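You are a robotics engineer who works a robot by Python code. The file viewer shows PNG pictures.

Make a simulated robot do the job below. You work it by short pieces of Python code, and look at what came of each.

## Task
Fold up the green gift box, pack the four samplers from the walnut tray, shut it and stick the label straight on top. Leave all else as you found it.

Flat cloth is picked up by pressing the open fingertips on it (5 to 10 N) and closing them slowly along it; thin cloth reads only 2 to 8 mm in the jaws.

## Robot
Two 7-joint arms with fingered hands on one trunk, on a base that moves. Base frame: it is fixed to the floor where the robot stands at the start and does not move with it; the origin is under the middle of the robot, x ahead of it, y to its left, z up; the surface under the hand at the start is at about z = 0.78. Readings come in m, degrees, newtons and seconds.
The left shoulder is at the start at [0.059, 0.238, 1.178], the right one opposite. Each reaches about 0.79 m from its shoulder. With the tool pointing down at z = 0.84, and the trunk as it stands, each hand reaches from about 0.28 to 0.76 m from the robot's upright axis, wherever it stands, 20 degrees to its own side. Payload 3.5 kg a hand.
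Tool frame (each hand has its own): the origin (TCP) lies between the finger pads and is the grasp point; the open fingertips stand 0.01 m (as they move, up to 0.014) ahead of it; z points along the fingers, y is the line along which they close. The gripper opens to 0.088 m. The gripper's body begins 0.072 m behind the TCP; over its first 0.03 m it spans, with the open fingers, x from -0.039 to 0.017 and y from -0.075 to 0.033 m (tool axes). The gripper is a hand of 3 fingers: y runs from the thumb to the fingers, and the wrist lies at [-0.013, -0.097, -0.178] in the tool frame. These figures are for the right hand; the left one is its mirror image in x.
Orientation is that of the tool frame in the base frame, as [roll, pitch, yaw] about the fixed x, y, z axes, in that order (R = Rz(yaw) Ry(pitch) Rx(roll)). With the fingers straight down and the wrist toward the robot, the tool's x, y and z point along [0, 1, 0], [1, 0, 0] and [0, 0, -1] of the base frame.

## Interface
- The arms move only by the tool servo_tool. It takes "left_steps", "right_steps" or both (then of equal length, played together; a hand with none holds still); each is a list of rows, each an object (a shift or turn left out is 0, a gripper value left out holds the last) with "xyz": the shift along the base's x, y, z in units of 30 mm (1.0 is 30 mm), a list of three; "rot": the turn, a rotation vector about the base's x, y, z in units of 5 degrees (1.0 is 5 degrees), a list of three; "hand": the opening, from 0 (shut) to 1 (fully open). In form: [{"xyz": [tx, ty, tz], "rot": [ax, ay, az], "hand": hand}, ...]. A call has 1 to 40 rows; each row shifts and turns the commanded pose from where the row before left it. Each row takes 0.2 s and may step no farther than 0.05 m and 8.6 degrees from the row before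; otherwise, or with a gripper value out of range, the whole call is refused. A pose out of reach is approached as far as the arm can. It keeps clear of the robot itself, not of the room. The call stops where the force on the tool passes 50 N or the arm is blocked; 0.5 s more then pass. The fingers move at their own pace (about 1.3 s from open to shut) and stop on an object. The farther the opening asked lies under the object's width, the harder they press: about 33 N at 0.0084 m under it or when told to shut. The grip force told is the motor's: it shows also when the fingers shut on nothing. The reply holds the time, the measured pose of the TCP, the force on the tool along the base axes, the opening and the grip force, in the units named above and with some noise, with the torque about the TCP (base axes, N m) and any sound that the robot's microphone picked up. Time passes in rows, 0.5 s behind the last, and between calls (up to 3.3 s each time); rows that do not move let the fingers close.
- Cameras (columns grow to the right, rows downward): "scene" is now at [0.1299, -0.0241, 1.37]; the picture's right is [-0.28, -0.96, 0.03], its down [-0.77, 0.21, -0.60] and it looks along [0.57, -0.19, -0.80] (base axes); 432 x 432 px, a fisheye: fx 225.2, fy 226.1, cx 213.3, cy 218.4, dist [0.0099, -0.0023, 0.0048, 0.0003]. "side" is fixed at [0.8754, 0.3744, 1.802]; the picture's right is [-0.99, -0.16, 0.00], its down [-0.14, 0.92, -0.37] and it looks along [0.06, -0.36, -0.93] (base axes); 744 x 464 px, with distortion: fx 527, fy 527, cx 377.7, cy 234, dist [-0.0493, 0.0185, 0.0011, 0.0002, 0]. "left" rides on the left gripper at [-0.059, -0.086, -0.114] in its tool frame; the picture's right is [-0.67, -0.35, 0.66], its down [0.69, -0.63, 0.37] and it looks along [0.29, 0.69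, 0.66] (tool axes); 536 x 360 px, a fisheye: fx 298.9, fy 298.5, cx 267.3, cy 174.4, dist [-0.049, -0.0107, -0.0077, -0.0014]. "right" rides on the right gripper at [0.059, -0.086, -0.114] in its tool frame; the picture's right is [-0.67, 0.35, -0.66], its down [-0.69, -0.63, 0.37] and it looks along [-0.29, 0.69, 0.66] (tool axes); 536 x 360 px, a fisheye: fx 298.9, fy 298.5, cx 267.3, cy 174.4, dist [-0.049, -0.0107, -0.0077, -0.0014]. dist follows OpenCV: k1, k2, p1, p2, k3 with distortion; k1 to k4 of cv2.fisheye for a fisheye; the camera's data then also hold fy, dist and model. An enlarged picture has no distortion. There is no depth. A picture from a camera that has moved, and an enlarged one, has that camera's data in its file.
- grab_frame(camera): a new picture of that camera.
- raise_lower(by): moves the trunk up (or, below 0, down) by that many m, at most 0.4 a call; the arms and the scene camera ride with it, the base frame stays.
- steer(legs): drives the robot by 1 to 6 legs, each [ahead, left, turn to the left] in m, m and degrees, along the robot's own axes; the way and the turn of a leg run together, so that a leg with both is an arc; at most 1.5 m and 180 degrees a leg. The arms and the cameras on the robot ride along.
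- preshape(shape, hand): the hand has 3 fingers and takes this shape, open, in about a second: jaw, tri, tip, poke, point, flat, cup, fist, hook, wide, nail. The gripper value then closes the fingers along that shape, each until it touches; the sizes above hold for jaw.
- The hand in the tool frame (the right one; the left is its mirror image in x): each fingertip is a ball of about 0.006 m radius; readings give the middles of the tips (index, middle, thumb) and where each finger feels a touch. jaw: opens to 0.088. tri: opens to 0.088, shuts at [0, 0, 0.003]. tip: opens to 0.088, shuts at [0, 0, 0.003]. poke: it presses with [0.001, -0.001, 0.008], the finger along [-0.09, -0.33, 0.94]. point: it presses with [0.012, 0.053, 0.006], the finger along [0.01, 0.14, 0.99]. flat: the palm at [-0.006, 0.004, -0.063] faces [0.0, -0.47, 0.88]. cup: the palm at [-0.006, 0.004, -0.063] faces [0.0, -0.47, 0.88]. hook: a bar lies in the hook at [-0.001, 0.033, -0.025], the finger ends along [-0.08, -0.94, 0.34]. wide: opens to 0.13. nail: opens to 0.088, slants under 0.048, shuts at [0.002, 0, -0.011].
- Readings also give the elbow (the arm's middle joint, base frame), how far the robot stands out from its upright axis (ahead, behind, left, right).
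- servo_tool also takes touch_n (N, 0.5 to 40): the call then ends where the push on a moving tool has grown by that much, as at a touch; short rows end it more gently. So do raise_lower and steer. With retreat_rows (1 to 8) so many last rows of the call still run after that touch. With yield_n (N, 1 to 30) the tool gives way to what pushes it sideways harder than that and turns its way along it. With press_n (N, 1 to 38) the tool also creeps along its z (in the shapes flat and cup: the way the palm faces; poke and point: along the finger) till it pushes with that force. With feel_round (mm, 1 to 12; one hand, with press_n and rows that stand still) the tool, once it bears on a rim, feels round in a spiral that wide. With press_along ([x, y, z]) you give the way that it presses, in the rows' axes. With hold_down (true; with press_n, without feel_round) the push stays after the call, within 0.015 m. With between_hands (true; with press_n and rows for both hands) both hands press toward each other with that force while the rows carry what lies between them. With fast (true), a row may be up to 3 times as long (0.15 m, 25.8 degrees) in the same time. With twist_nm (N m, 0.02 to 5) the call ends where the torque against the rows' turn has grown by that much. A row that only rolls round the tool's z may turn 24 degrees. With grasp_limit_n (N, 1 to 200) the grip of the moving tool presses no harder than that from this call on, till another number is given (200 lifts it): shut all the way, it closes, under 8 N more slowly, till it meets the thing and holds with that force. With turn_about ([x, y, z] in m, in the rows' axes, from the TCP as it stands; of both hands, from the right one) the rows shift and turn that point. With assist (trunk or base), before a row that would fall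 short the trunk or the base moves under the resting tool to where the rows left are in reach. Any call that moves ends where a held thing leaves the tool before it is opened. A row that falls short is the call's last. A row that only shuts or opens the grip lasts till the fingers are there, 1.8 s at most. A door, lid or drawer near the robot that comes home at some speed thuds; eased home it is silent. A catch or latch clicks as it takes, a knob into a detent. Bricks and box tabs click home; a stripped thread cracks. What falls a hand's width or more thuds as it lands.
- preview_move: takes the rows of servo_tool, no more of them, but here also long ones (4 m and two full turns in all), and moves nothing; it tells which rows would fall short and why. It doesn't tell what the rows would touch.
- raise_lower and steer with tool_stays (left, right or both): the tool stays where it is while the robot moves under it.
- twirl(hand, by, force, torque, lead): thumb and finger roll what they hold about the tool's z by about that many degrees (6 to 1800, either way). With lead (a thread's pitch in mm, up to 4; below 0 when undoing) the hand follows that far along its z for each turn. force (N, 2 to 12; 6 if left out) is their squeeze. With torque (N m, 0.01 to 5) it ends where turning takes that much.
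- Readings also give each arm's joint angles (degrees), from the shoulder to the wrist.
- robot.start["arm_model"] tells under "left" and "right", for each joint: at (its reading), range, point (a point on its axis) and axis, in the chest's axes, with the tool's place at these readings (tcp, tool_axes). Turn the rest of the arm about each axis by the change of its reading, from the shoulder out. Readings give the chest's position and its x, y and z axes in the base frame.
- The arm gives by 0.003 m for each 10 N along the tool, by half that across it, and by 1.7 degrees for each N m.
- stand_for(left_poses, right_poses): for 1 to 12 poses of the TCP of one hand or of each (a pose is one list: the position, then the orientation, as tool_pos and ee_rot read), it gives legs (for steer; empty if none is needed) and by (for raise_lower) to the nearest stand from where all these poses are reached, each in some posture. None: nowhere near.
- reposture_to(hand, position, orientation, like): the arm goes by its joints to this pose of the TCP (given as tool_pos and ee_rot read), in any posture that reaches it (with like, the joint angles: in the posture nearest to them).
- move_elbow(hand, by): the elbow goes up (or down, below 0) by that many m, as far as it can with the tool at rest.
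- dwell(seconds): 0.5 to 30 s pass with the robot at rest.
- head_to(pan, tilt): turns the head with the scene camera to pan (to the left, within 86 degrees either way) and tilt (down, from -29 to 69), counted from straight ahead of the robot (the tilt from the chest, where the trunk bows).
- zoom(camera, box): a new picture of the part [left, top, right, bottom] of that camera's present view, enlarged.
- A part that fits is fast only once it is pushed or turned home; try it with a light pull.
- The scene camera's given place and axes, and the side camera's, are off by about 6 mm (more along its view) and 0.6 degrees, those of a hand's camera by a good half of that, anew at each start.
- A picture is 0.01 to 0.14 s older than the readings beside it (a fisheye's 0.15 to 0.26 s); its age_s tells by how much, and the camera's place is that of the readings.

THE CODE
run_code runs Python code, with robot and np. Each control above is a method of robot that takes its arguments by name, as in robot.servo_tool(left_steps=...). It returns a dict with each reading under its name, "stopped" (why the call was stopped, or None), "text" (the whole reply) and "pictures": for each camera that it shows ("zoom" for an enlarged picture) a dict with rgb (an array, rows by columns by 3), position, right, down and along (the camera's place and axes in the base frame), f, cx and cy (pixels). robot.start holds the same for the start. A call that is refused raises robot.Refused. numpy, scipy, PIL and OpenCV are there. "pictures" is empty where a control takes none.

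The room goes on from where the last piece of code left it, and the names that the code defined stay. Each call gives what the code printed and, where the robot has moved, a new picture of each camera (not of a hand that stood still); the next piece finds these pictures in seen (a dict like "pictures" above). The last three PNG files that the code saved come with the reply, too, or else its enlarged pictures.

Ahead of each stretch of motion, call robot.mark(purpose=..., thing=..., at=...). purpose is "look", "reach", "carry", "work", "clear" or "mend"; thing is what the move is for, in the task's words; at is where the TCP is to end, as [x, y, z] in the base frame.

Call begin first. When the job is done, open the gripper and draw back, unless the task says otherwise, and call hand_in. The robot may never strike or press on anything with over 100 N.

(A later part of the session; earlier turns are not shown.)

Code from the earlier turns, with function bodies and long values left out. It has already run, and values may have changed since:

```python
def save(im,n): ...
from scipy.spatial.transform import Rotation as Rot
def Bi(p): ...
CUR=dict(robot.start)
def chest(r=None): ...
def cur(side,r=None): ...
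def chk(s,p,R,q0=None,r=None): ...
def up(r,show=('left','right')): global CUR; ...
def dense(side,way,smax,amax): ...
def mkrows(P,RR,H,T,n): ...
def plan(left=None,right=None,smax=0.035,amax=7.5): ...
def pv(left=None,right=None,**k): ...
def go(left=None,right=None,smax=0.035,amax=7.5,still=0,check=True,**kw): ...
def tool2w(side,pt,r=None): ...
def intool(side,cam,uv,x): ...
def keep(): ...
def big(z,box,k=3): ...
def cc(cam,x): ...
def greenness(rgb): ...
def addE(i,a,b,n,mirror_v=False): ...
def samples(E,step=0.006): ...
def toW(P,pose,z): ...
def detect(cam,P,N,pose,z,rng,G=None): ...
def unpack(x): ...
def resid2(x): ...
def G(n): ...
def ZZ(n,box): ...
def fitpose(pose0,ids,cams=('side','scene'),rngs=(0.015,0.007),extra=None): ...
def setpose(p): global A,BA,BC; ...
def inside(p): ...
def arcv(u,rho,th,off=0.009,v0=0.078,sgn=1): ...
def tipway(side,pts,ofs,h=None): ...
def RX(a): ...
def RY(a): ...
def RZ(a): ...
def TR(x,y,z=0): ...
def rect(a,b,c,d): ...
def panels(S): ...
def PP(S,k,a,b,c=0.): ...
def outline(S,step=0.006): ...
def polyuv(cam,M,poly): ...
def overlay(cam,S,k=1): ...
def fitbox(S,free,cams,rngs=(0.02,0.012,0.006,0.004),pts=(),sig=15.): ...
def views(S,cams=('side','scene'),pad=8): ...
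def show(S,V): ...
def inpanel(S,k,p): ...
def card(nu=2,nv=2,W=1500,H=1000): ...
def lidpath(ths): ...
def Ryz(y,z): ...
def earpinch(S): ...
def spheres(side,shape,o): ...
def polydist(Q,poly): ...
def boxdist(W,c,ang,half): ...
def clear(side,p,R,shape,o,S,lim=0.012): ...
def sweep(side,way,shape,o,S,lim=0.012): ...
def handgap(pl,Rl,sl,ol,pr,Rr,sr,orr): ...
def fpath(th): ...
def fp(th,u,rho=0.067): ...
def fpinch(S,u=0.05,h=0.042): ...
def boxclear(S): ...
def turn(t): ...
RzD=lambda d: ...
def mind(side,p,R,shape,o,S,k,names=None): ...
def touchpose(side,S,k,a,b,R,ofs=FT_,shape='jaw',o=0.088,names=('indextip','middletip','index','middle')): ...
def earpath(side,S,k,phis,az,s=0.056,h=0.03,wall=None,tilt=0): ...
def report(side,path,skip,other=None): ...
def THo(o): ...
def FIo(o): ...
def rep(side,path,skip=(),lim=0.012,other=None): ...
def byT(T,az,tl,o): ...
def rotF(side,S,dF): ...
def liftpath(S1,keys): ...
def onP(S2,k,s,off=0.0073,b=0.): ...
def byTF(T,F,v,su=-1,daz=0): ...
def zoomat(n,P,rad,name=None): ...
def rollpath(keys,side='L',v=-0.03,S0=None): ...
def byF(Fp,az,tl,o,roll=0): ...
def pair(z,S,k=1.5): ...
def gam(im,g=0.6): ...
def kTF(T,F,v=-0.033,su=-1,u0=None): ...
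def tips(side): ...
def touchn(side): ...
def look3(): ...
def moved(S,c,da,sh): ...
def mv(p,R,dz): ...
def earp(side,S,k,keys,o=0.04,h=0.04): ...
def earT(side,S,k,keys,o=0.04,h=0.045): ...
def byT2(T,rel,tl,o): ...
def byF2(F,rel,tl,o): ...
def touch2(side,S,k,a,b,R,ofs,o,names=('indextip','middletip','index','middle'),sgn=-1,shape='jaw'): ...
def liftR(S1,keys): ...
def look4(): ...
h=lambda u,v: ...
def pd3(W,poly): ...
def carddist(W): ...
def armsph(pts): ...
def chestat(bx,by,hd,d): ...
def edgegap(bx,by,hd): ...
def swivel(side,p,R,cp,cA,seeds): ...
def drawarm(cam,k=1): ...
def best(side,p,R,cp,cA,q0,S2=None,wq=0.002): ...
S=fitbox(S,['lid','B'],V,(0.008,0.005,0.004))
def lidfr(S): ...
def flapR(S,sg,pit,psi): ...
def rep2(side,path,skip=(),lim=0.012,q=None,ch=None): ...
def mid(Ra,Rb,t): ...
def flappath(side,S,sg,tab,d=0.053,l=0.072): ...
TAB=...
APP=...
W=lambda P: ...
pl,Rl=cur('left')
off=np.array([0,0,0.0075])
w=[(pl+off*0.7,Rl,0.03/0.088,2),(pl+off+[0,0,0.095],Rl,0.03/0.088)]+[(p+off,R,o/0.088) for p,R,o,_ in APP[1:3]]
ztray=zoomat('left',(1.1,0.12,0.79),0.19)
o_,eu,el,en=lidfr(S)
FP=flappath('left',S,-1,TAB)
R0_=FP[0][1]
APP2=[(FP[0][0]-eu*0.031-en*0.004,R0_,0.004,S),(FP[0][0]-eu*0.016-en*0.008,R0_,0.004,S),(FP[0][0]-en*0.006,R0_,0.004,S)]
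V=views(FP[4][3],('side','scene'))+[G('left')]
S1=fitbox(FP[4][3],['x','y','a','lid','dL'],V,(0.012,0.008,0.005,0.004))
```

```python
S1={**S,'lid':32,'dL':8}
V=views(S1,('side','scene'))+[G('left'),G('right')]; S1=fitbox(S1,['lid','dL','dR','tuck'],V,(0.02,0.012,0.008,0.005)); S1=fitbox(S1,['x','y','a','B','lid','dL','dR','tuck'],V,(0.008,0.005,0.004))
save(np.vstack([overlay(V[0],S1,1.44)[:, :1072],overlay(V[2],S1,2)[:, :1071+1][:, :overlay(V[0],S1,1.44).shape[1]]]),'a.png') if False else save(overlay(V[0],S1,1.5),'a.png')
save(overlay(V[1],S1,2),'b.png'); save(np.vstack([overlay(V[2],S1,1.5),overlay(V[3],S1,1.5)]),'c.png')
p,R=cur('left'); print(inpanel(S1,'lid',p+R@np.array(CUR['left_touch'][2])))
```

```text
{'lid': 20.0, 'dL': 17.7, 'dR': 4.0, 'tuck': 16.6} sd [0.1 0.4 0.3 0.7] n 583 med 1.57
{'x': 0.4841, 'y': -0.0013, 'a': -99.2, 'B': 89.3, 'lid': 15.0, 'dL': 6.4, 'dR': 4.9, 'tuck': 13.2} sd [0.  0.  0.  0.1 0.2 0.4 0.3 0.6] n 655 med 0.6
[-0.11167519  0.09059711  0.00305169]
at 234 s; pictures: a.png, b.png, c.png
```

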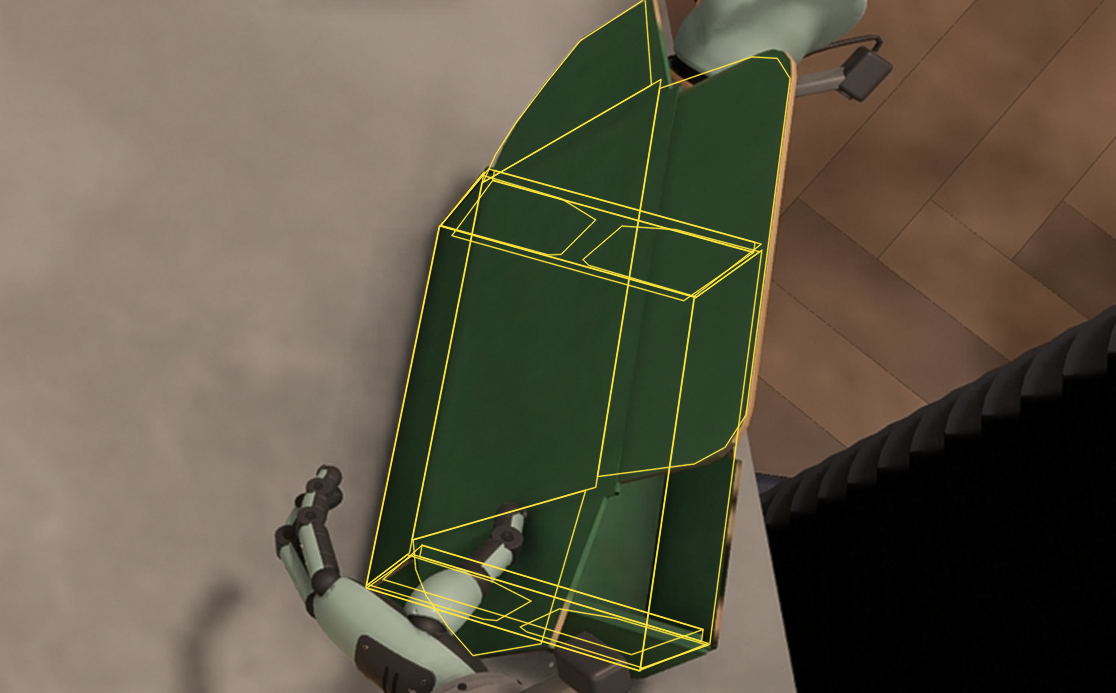

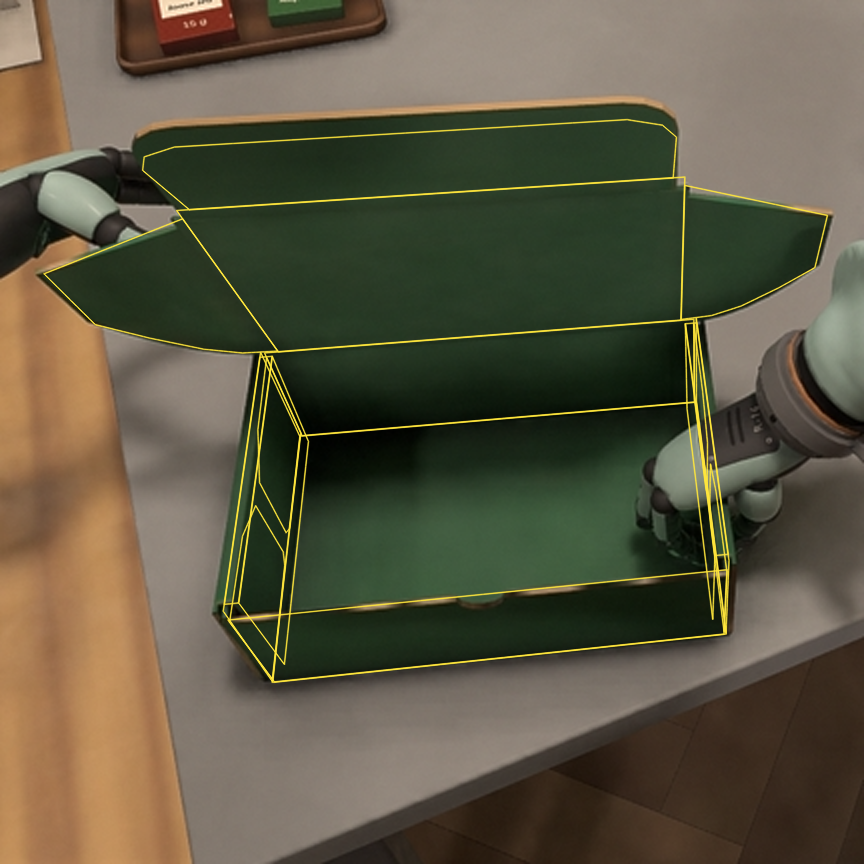

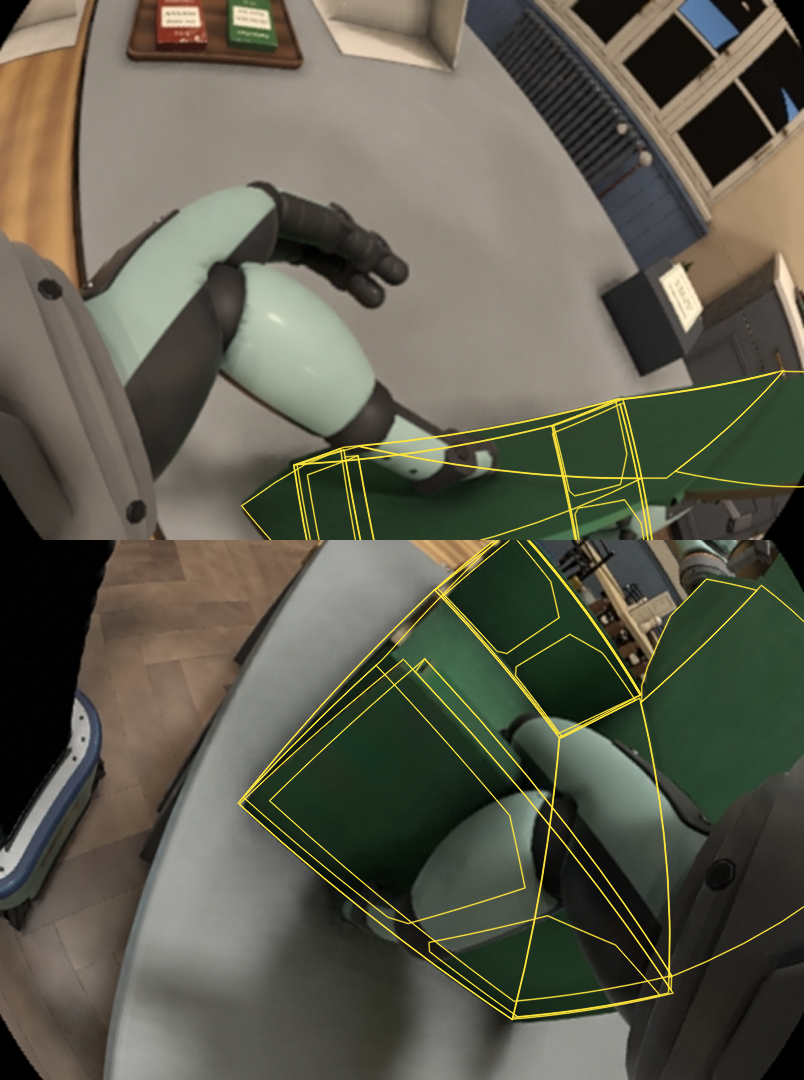

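```python
print(CUR['left_fingertips'],CUR['left_opening'],CUR['left_touch'])
p,R=cur('left'); print('TCP err',(p-FP[4][0]).round(4),np.degrees(Rot.from_matrix(R@FP[4][1].T).magnitude()))
S1={**S1,'lid':19,'dL':2,'dR':0,'tuck':0}; S1=fitbox(S1,['x','y','a','B','lid','dL'],V,(0.006,0.005,0.004))
print(inpanel(S1,'lid',p+R@np.array(CUR['left_touch'][2])))
save(overlay(V[0],S1,1.5),'a.png');save(overlay(V[1],S1,2),'b.png')
print(plan(left=W([FP[3]]))['left_steps'])
```

```text
[[-0.0051, 0.0381, 0.0029], [0.0095, 0.0366, 0.0032], [-0.0008, -0.0496, 0.0012]] 0.0673 [None, None, [0.0025, -0.0526, 0.0048]]
TCP err [ 0.     -0.0039 -0.0015] 0.6099205718831978
{'x': 0.484, 'y': -0.0017, 'a': -99.2, 'B': 89.6, 'lid': 18.5, 'dL': 2.7} sd [0.  0.  0.  0.1 0.2 0.3] n 615 med 0.52
[-0.11219178  0.09050251 -0.0032861 ]
[{'xyz': [0.037057525132270605, 0.8429077972612521, -0.05724702999779785], 'rot': [0.49317292995018047, -0.1829215949645114, -0.2645703697886151], 'hand': 0.6363636363636365}]
at 234 s; pictures: a.png, b.png
```

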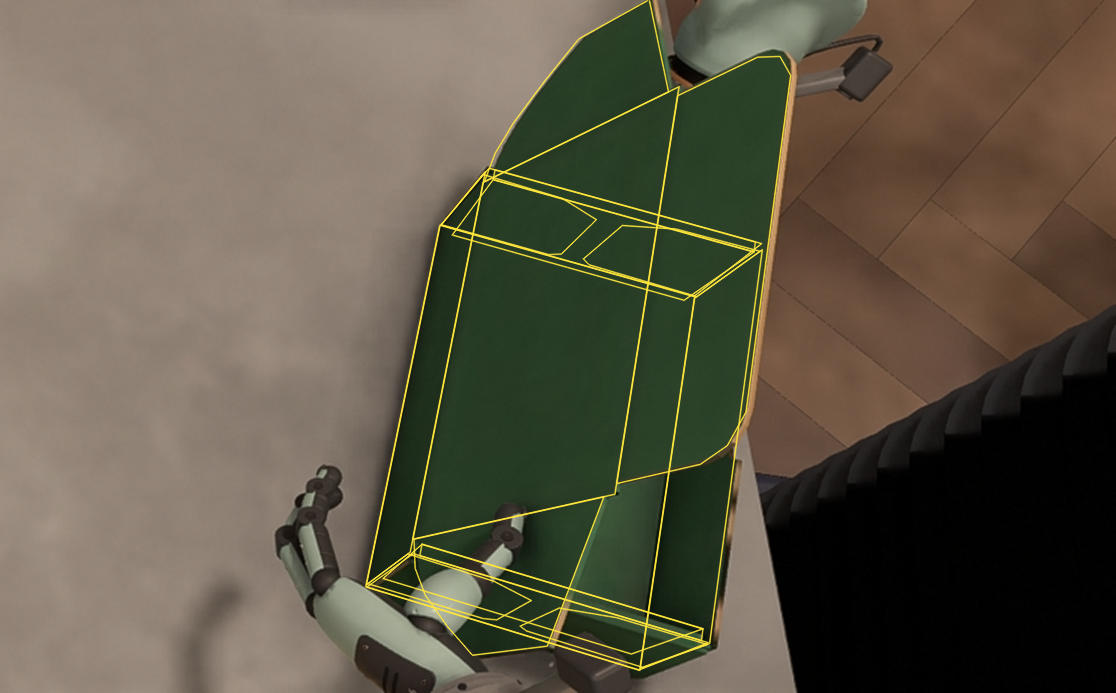

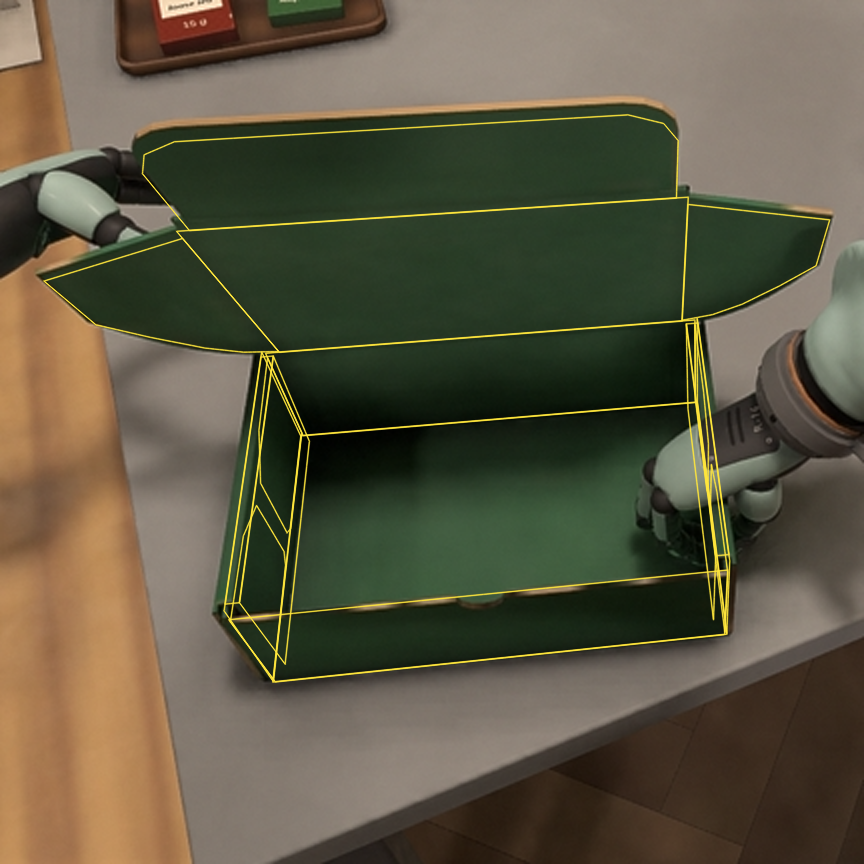

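```python
S=dict(S1); setpose([S['x'],S['y'],np.radians(S['a'])])
Sr={**S,'lid':3,'dL':1}; p,R=cur('left'); Tt=np.array(CUR['left_fingertips'][2]); print(Bi(p+R@Tt))
Rp=flapR(Sr,-1,12,6)
def LP(S,u,l,n): o,eu,el,en=lidfr(S); return o+eu*u+el*l+en*n
w=[(LP(Sr,-0.15,0.082,-0.008)-mid(R,Rp,0.5)@Tt,mid(R,Rp,0.5),None),(LP(Sr,-0.195,0.08,-0.004)-Rp@Tt,Rp,None),(LP(Sr,-0.2,0.08,0.0),Rp,0.045/0.088,3)]
for p_,R_,*_ in w: chk('left',p_,R_); print(clear('left',p_,R_,'jaw',0.088,Sr))
robot.mark(purpose='mend',thing='left dust flap of the gift box',at=w[-1][0].tolist())
r=go(left=w,smax=0.018,amax=6)
V=views(Sr,('side','scene'))+[G('left'),G('right')]; S1=fitbox(Sr,['lid'],V,(0.02,0.012,0.008)); S1=fitbox(S1,['x','y','a','B','lid','dL'],V,(0.006,0.005,0.004))
save(overlay(V[0],S1,1.5),'a.png');save(overlay(V[2],S1,2),'b.png'); print(CUR['left_fingertips']); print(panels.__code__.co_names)
```

```text
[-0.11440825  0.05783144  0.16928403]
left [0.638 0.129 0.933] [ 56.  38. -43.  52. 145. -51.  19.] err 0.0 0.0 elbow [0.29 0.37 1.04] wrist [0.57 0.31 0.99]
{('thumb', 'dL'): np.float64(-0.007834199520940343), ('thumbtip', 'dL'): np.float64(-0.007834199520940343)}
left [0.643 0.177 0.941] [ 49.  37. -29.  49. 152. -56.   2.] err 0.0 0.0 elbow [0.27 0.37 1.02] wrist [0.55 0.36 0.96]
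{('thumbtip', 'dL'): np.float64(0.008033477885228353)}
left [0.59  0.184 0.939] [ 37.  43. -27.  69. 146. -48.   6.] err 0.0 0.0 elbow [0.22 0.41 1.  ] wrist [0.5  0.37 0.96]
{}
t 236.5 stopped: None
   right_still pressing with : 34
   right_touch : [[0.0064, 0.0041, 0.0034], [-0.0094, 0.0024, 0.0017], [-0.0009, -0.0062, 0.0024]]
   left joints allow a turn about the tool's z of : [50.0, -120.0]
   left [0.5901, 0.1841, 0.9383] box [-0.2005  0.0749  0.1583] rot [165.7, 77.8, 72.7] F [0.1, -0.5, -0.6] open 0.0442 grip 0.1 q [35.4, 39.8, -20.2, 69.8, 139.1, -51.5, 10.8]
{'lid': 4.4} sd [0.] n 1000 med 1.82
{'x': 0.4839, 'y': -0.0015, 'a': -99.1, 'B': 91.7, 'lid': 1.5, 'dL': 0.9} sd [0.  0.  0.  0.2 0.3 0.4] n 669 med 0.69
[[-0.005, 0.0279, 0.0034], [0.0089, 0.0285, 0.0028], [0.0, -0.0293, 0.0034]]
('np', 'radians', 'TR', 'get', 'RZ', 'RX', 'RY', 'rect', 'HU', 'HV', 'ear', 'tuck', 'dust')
at 237 s; pictures: scene, left, side, a.png, b.png
```

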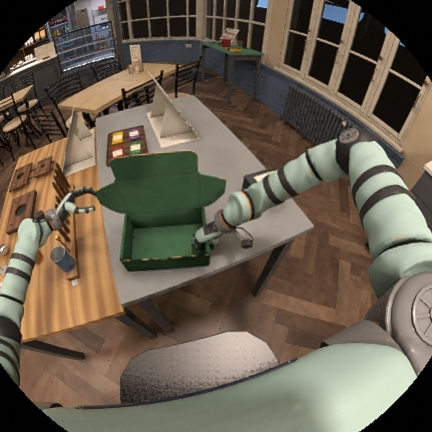

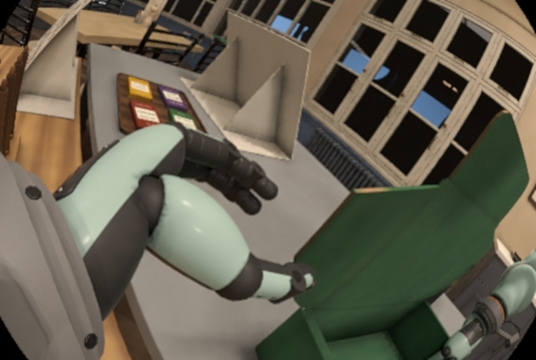

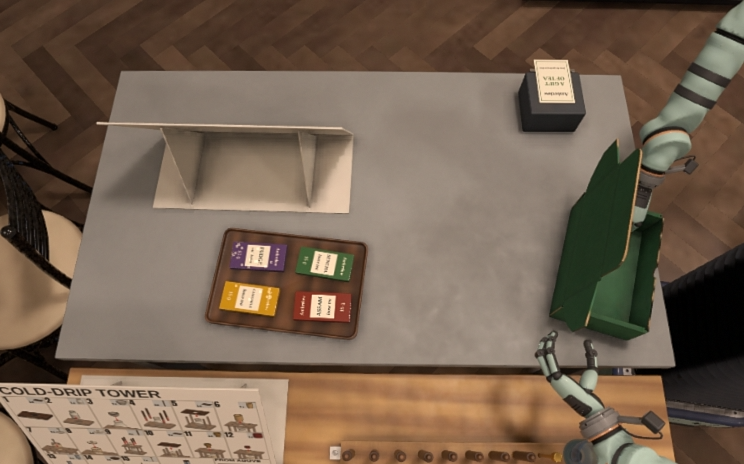

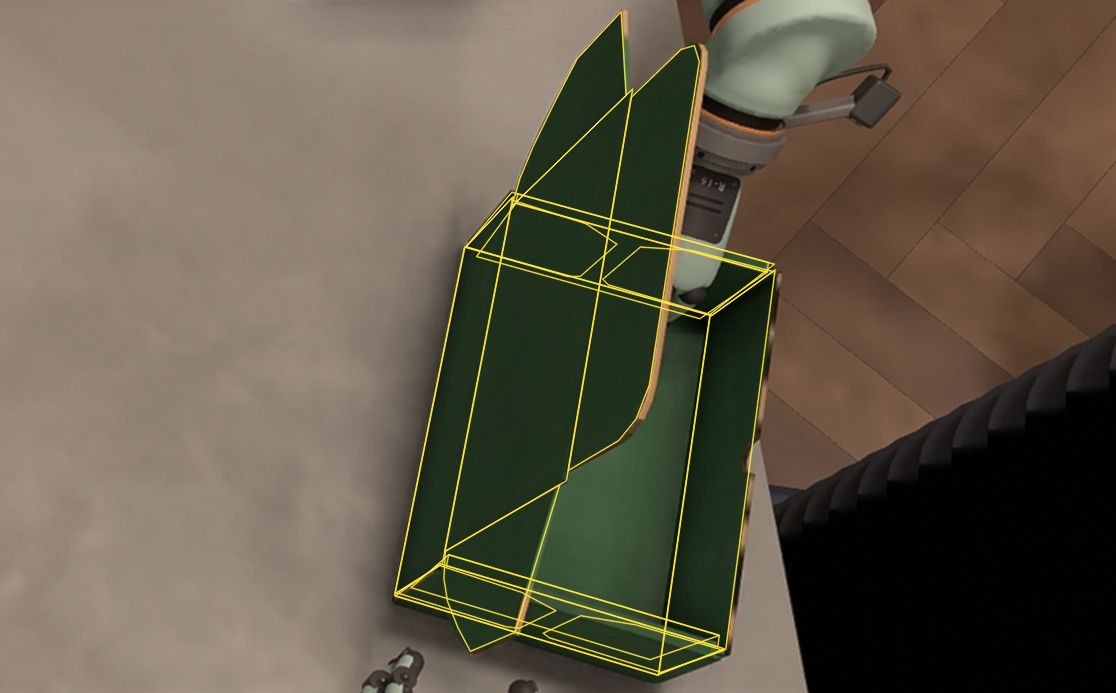

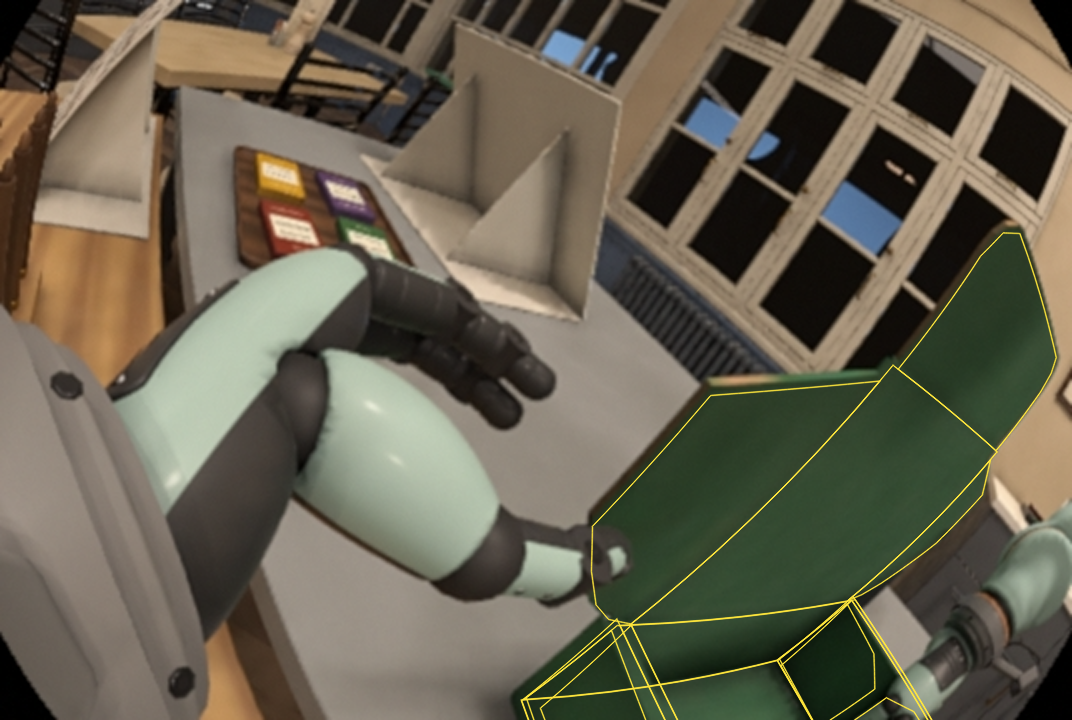

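```python
S={**S1,'B':90.5,'lid':2.7,'dL':0.9}; setpose([S['x'],S['y'],np.radians(S['a'])])
def pinchflap(S,sg,tab,d=0.051,l=0.071,pit=12):
    k='dL' if sg<0 else 'dR'; out=[]
    for al,de,psi in tab:
        S2={**S,k:al,'lid':S['lid']+de}; R=flapR(S2,sg,pit,psi); out.append((PP(S2,k,sg*d,l)-R@np.array([0,0,0.003]),R,0.0,S2))
    return out
def pushflap(side,S,sg,tab,d=0.055,l=0.068,pit=12,o=0.088):
    k='dL' if sg<0 else 'dR'; out=[]
    for al,de,psi in tab:
        S2={**S,k:al,'lid':S['lid']+de}; R=flapR(S2,sg,pit,psi); out.append((touch2(side,S2,k,sg*d,l,R,FIo(o),o),R,o,S2))
    return out
PF=pinchflap(S,-1,[(1,0,6),(12,7,24),(25,9,38),(40,8,50),(55,6,59),(66,4,62)])
QF=pushflap('left',S,-1,[(70,3,62),(92,0,62),(115,-5,62),(138,-10,62),(157,-13,62),(174,-17,62)])
rep2('left',PF+QF)
for p,R,o,S2 in QF[-2:]: print(handgap(p,R,'jaw',o,*cur('right'),'jaw',0.003))
```

```text
T [-0.162  0.066  0.15 ] o 0.0 ik 0.0 [ 34.  37. -23.  74. 134. -45.  11.] elb [0.21 0.4  0.97] {'index/dL': 1, 'indextip/dL': -2, 'middle/dL': 1, 'middletip/dL': -3, 'thumb/dL': 6, 'thumbtip/dL': -2} 0.263
T [-0.159  0.048  0.147] o 0.0 ik 0.0 [ 21.  34. -21.  91. 120. -16.   4.] elb [0.15 0.4  0.94] {'index/dL': -1, 'indextip/dL': -2, 'middle/dL': -1, 'middletip/dL': -3, 'thumb/dL': 8, 'thumbtip/dL': -2} 0.255
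T [-0.154  0.036  0.143] o 0.0 ik 0.0 [ 16.  34. -27.  99. 117.  10.  -8.] elb [0.12 0.4  0.93] {'index/dL': -2, 'indextip/dL': -2, 'middle/dL': -2, 'middletip/dL': -3, 'thumb/dL': 9, 'thumbtip/dL': -2} 0.247
T [-0.146  0.026  0.142] o 0.0 ik 0.0 [ 13.  30. -30. 105. 118.  30. -23.] elb [0.11 0.37 0.91] {'index/dL': -1, 'indextip/dL': -2, 'middle/dL': -1, 'middletip/dL': -3, 'thumb/dL': 8, 'thumbtip/dL': -2} 0.236
T [-0.135  0.02   0.142] o 0.0 ik 0.0 [ 11.  23. -30. 108. 115.  43. -34.] elb [0.1  0.34 0.89] {'index/dL': 1, 'indextip/dL': -2, 'middle/dL': 1, 'middletip/dL': -3, 'thumb/dL': 6, 'thumbtip/dL': -2} 0.218
T [-0.126  0.018  0.144] o 0.0 ik 0.0 [ 11.  20. -31. 110. 115.  49. -40.] elb [0.1  0.33 0.89] {'index/dL': 3, 'indextip/dL': -3, 'middle/dL': 4, 'middletip/dL': -2, 'thumb/dL': 3, 'thumbtip/dL': -3} 0.208
T [-0.05  -0.026  0.137] o 0.088 ik 0.0 [  8.  15. -35. 112. 110.  52. -44.] elb [0.08 0.3  0.88] {'index/dL': 7, 'indextip/dL': 0, 'middle/dL': 8, 'middletip/dL': 0} 0.139
T [-0.03  -0.03   0.142] o 0.088 ik 0.0 [  9.  13. -37. 114. 112.  58. -52.] elb [0.08 0.29 0.88] {'indextip/dL': 0, 'middletip/dL': 2} 0.123
T [-0.008 -0.022  0.151] o 0.088 ik 0.0 [ 12.   9. -37. 114. 116.  66. -63.] elb [0.1  0.27 0.88] {'indextip/dL': 0, 'middletip/dL': 2} 0.108
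T [ 0.012 -0.006  0.158] o 0.088 ik 0.0 [ 17.   5. -37. 112. 119.  74. -72.] elb [0.12 0.25 0.88] {'indextip/dL': 0, 'middletip/dL': 3} 0.097
T [0.024 0.012 0.16 ] o 0.088 ik 0.0 [ 21.   2. -36. 109. 120.  77. -75.] elb [0.14 0.23 0.89] {'indextip/dL': 0, 'middletip/dL': 3} 0.093
T [0.031 0.033 0.161] o 0.088 ik 0.0 [ 25.   0. -34. 104. 123.  81. -79.] elb [0.16 0.22 0.9 ] {'indextip/lid': 6, 'middletip/lid': 8, 'indextip/dL': 0, 'middletip/dL': 3} 0.094
('thumbtip', 'palm', np.float64(0.093))
('thumb', 'palm', np.float64(0.094))
at 237 s; pictures: none, as the robot has not moved
```

```python
robot.mark(purpose='reach',thing='left dust flap of the gift box',at=PF[0][0].tolist())
r=go(left=[(PF[0][0],PF[0][1],0.02/0.088,3),(None,None,0.0,1)],smax=0.018,amax=6,grasp_limit_n=15)
print(CUR['left_fingertips'])
robot.mark(purpose='work',thing='left dust flap of the gift box',at=QF[-1][0].tolist())
if CUR['left_grip_force']>5 and CUR['left_opening']<0.005:
    r=go(left=[(p,R,None) for p,R,_,_ in PF[1:]],smax=0.01,amax=6)
    S2=PF[-1][3]; V=views(S2,('side','scene'))+[G('left'),G('right')]; S1=fitbox(S2,['x','y','a','lid','dL'],V,(0.012,0.008,0.005,0.004))
    save(overlay(V[0],S1,1.5),'a.png');save(overlay(V[1],S1,2),'b.png'); print(CUR['left_fingertips'])
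```

```text
t 239.0 stopped: None
   left_touch : [[-0.0062, -0.0022, 0.0034], [0.01, -0.0008, 0.0014], [-0.0004, -0.0056, 0.0033]]
   right_still pressing with : 34
   right_touch : [[0.0064, 0.0041, 0.0042], [-0.0089, 0.0032, 0.0007], [-0.0005, -0.007, 0.0022]]
   left joints allow a turn about the tool's z of : [60.0, -120.0]
   left [0.58, 0.1507, 0.9308] box [-0.1654  0.0709  0.1508] rot [165.4, 77.8, 72.7] F [-0.9, -0.3, -0.8] open 0.0 grip 15.0 q [33.8, 38.0, -22.6, 75.0, 133.8, -44.6, 11.7]
[[-0.006, 0.0011, 0.003], [0.0086, 0.0025, 0.0018], [0.0003, -0.0084, 0.003]]
t 241.7 stopped: None
   left_touch : [[-0.0034, 0.0013, 0.0046], [0.0087, 0.001, 0.0039], [-0.0001, -0.0022, 0.0013]]
   right_still pressing with : 34
   right_touch : [[0.0061, 0.004, 0.0054], [-0.0086, 0.0033, 0.0016], [-0.0011, -0.0069, 0.0017]]
   left joints allow a turn about the tool's z of : [360.0, -60.0]
   left [0.5251, 0.1279, 0.9265] box [-0.1342  0.0203  0.1465] rot [147.8, 83.3, 111.4] F [0.0, 3.8, 2.3] open 0.0 grip 14.9 q [15.3, 27.1, -37.4, 110.9, 113.3, 57.3, -36.3]
{'x': 0.4844, 'y': -0.0011, 'a': -99.4, 'lid': 8.4, 'dL': 62.3} sd [0.  0.  0.  0.1 0.4] n 531 med 0.68
[[-0.0038, 0.0038, 0.0036], [0.0088, 0.0044, 0.0031], [-0.0002, -0.0064, 0.0023]]
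at 242 s; pictures: scene, left, side, a.png, b.png
```

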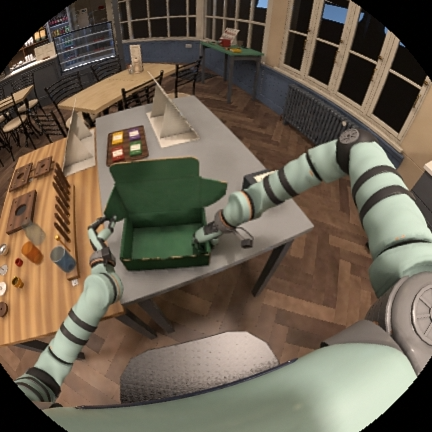

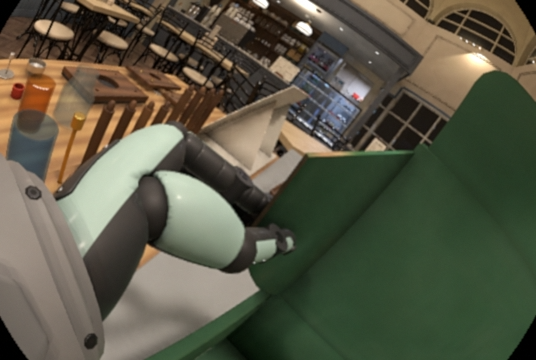

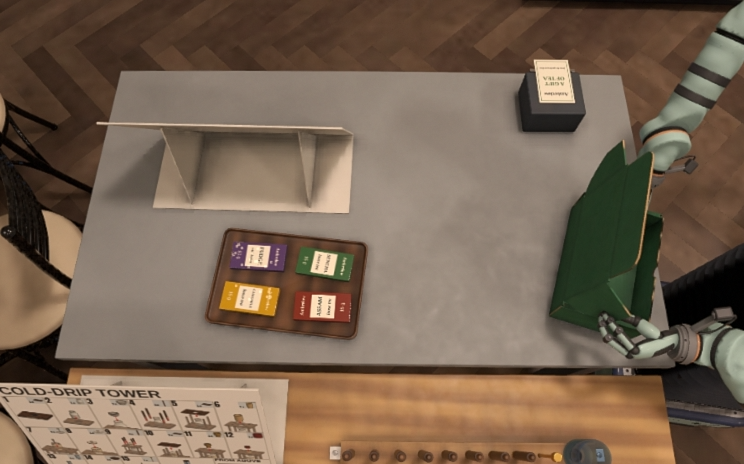

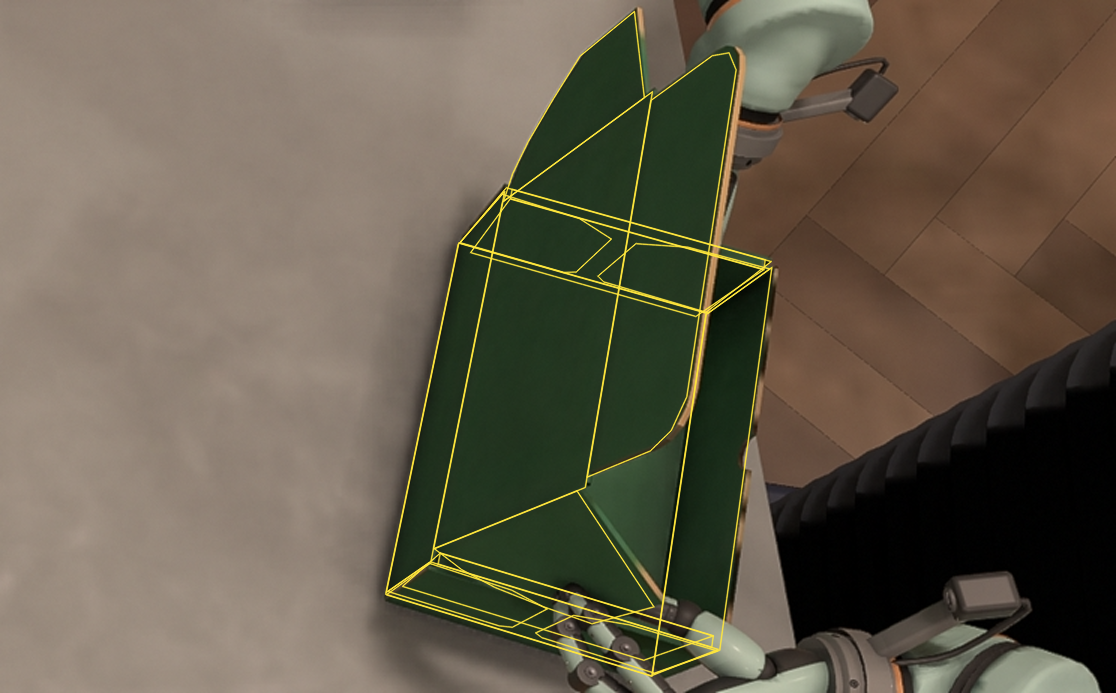

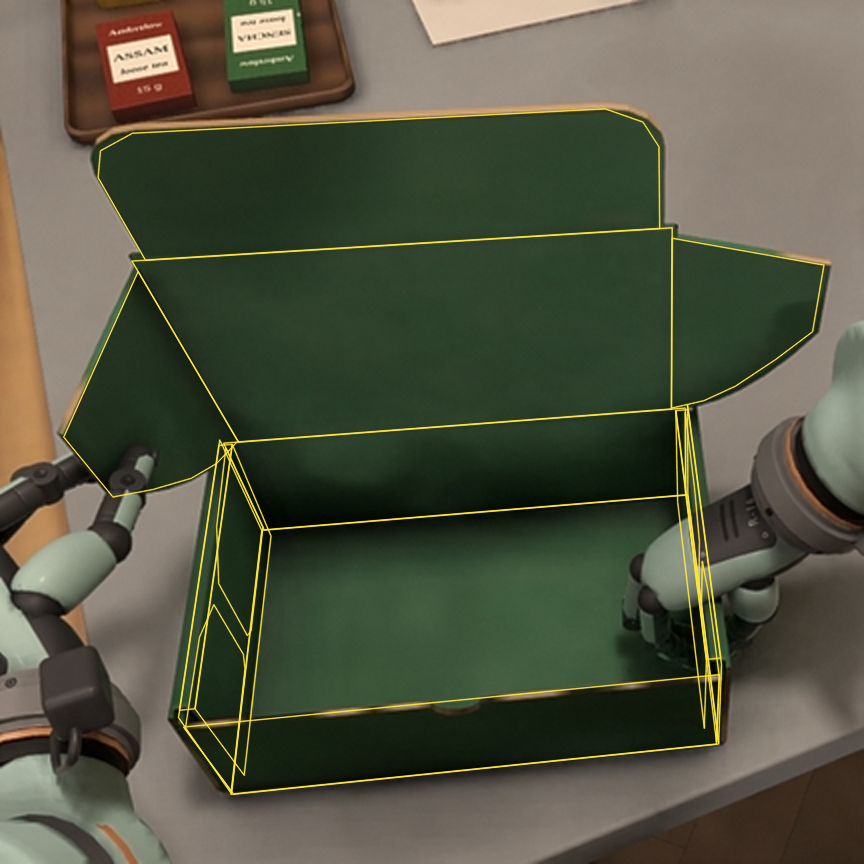

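```python
S.update(x=0.4843,y=-0.0013,a=-99.3)
PF2=pinchflap(S,-1,[(72,-2,66),(82,-8,70)])
QF=pushflap('left',S,-1,[(84,-8,68),(100,-9,65),(118,-11,62),(138,-14,62),(157,-16,62),(174,-19,62)],d=0.054)
rep2('left',PF2+QF)
r=go(left=[(p,R,None) for p,R,_,_ in PF2]+[(QF[0][0],QF[0][1],1.0,6)]+[(p,R,1.0) for p,R,_,_ in QF[1:3]],smax=0.011,amax=6)
S2=QF[2][3]; V=views(S2,('side','scene'))+[G('left'),G('right')]; S1=fitbox(S2,['x','y','a','lid','dL'],V,(0.012,0.008,0.005,0.004))
save(overlay(V[0],S1,1.5),'a.png');save(overlay(V[1],S1,2),'b.png'); print(CUR['left_fingertips'])
p,R=cur('left'); print([None if t is None else inpanel(S1,'dL',p+R@np.array(t)).round(4) for t in CUR['left_touch']])
```

```text
T [-0.121  0.024  0.149] o 0.0 ik 0.0 [ 18.  24. -38. 112. 119.  68. -49.] elb [0.13 0.34 0.9 ] {'index/dL': 4, 'indextip/dL': -3, 'middle/dL': 4, 'middletip/dL': -2, 'thumb/dL': 3, 'thumbtip/dL': -3} 0.203
T [-0.112  0.03   0.155] o 0.0 ik 0.0 [ 21.  19. -37. 113. 119.  80. -61.] elb [0.15 0.32 0.9 ] {'index/dL': 5, 'indextip/dL': -3, 'middle/dL': 6, 'middletip/dL': -2, 'thumb/dL': 1, 'thumbtip/dL': -3} 0.195
T [-0.033 -0.008  0.155] o 0.088 ik 0.0 [ 19.  16. -41. 115. 114.  82. -63.] elb [0.14 0.3  0.89] {'index/dL': 9, 'indextip/dL': 0, 'middle/dL': 10, 'middletip/dL': 1} 0.132
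T [-0.02  -0.013  0.157] o 0.088 ik 0.0 [ 20.  16. -42. 116. 117.  82. -65.] elb [0.14 0.3  0.89] {'indextip/dL': 0, 'middletip/dL': 2} 0.122
T [-0.006 -0.012  0.16 ] o 0.088 ik 0.0 [ 22.  16. -42. 116. 121.  83. -68.] elb [0.15 0.3  0.9 ] {'indextip/dL': 0, 'middletip/dL': 2} 0.112
T [0.011 0.001 0.163] o 0.088 ik 0.0 [ 25.  13. -42. 113. 122.  87. -72.] elb [0.17 0.28 0.9 ] {'indextip/dL': 0, 'middletip/dL': 3} 0.103
T [0.023 0.017 0.163] o 0.088 ik 0.0 [ 29.  10. -41. 109. 124.  89. -73.] elb [0.18 0.26 0.9 ] {'indextip/dL': 0, 'middletip/dL': 3} 0.097
T [0.03  0.036 0.162] o 0.088 ik 0.0 [ 32.   8. -40. 104. 127.  90. -75.] elb [0.2  0.25 0.91] {'indextip/lid': 6, 'middletip/lid': 8, 'indextip/dL': 0, 'middletip/dL': 3} 0.097
t 244.7 stopped: None
   left_touch : [[-0.0055, 0.0481, 0.0054], None, None]
   right_still pressing with : 34
   right_touch : [[0.0059, 0.0043, 0.0049], [-0.0098, 0.0036, 0.0012], [-0.0009, -0.0069, 0.0015]]
   left joints allow a turn about the tool's z of : [320.0, -110.0]
   left [0.5025, 0.0449, 0.938] box [-0.0487  0.011   0.158 ] rot [-168.0, 71.1, 154.2] F [-0.4, 1.3, -0.4] open 0.0805 grip 0.0 q [21.4, 15.7, -41.9, 116.7, 121.1, 82.5, -67.6]
{'x': 0.4852, 'y': -0.0032, 'a': -99.9, 'lid': -1.9, 'dL': 118.0} sd [0.  0.  0.  0.1 0.5] n 510 med 0.68
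[[-0.0046, 0.0514, 0.0016], [0.0093, 0.0505, 0.0029], [-0.0005, -0.0501, 0.0014]]
[array([-0.0467,  0.078 , -0.002 ]), None, None]
at 245 s; pictures: scene, left, side, a.png, b.png
```

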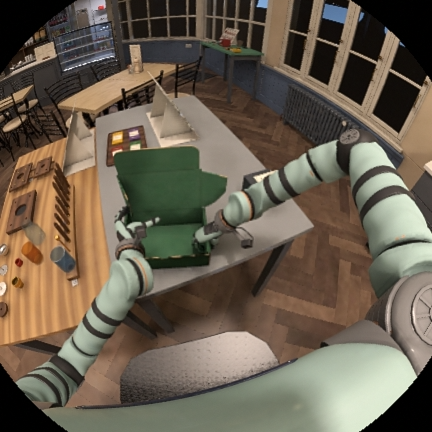

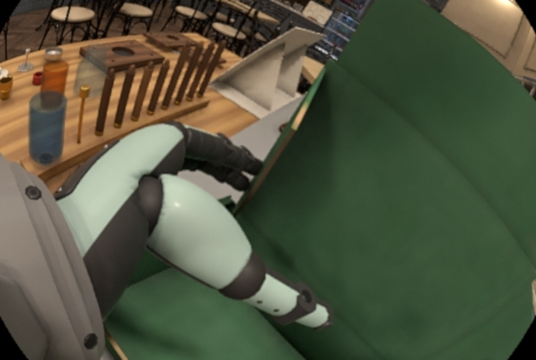

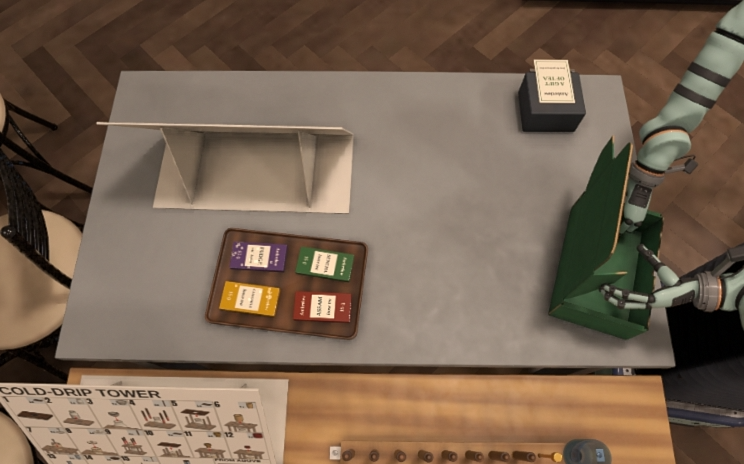

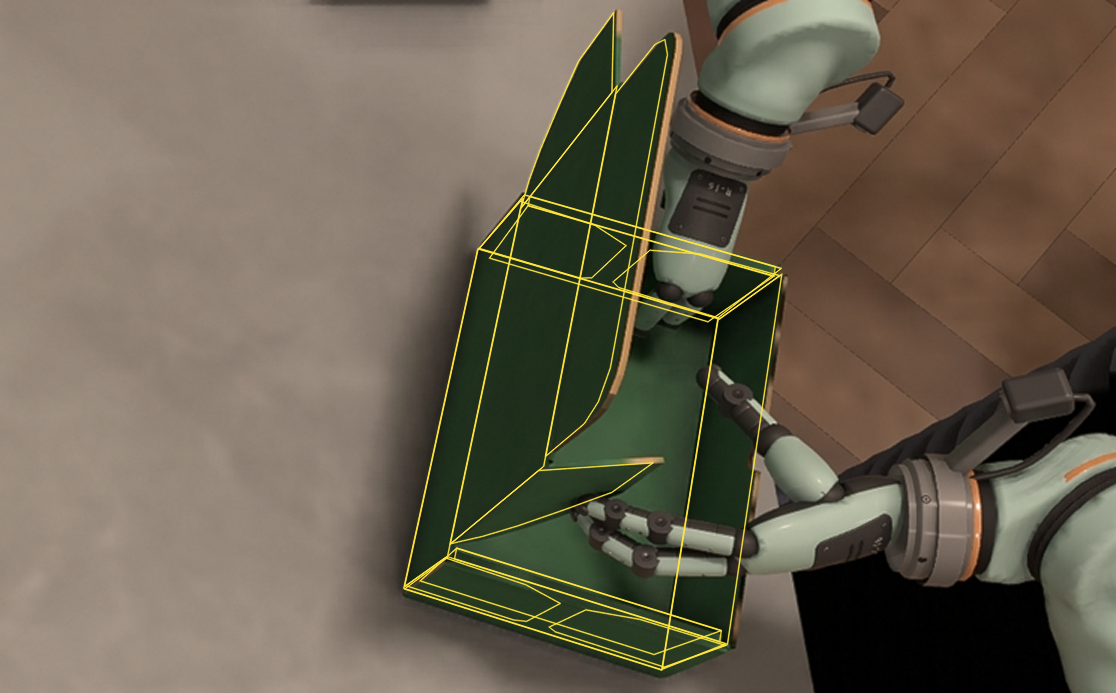

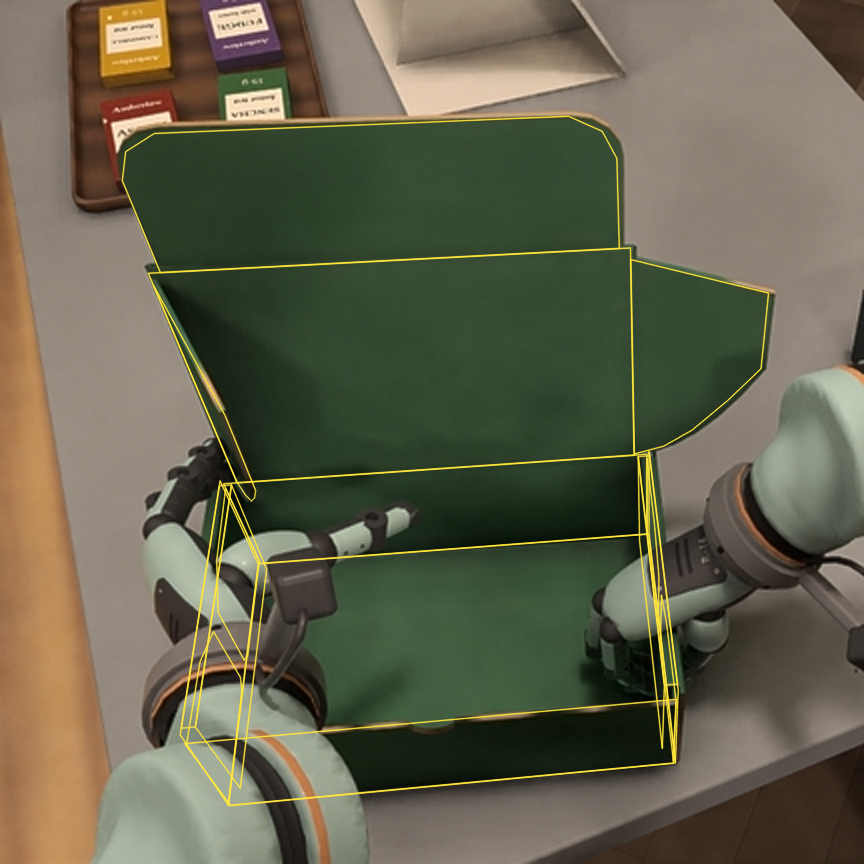

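```python
S.update(x=0.485,y=-0.0025,a=-99.8)
QF=pushflap('left',S,-1,[(128,-6,62),(143,-9,62),(158,-12,62),(174,-15,62)],d=0.056,l=0.065)
rep2('left',QF)
r=go(left=[(p,R,None) for p,R,_,_ in QF],smax=0.011,amax=6,still=2)
S2=QF[-1][3]; V=views(S2,('side','scene'))+[G('left'),G('right')]; S1=fitbox(S2,['x','y','a','lid'],V,(0.012,0.008,0.005,0.004))
save(overlay(V[0],S1,1.5),'a.png');save(overlay(V[1],S1,2),'b.png')
p,R=cur('left'); print([None if t is None else inpanel(S1,'lid',p+R@np.array(t)).round(4) for t in CUR['left_touch']])
```

```text
T [ 0.005 -0.016  0.149] o 0.088 ik 0.0 [ 20.  16. -45. 113. 116.  76. -59.] elb [0.14 0.29 0.89] {'indextip/dL': 0, 'middletip/dL': 3} 0.097
T [ 0.017 -0.004  0.153] o 0.088 ik 0.0 [ 23.  13. -44. 111. 118.  80. -63.] elb [0.15 0.28 0.89] {'indextip/dL': 0, 'middletip/dL': 3} 0.091
T [0.027 0.011 0.156] o 0.088 ik 0.0 [ 26.  11. -43. 108. 121.  83. -67.] elb [0.17 0.26 0.9 ] {'indextip/dL': 0, 'middletip/dL': 3} 0.089
T [0.033 0.03  0.156] o 0.088 ik 0.0 [ 30.   9. -41. 104. 124.  85. -70.] elb [0.19 0.25 0.91] {'indextip/lid': 6, 'middletip/lid': 9, 'indextip/dL': 0, 'middletip/dL': 3} 0.089
t 249.8 stopped: None
   left_mean force : [-1.15, 0.47, 0.48]
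   left_touch : [[-0.0079, 0.0443, 0.0089], None, None]
   right_mean force : [-2.75, -0.03, 32.77]
   right_still pressing with : 34
   right_touch : [[0.0063, 0.0043, 0.0053], [-0.0088, 0.0029, 0.0012], [-0.0009, -0.0071, 0.0018]]
   left joints allow a turn about the tool's z of : [280.0, -110.0]
   left [0.5357, 0.0023, 0.9316] box [-0.0119  0.0505  0.1516] rot [-165.3, 67.1, 156.3] F [-0.8, 0.7, -0.2] open 0.0792 grip 0.1 q [32.5, 12.1, -45.0, 105.5, 124.3, 88.3, -66.7]
{'x': 0.4852, 'y': -0.003, 'a': -99.7, 'lid': -10.4} sd [0.  0.  0.  0.1] n 542 med 0.51
[array([-0.0479,  0.0711,  0.0103]), None, None]
at 251 s; pictures: scene, left, side, a.png, b.png
```

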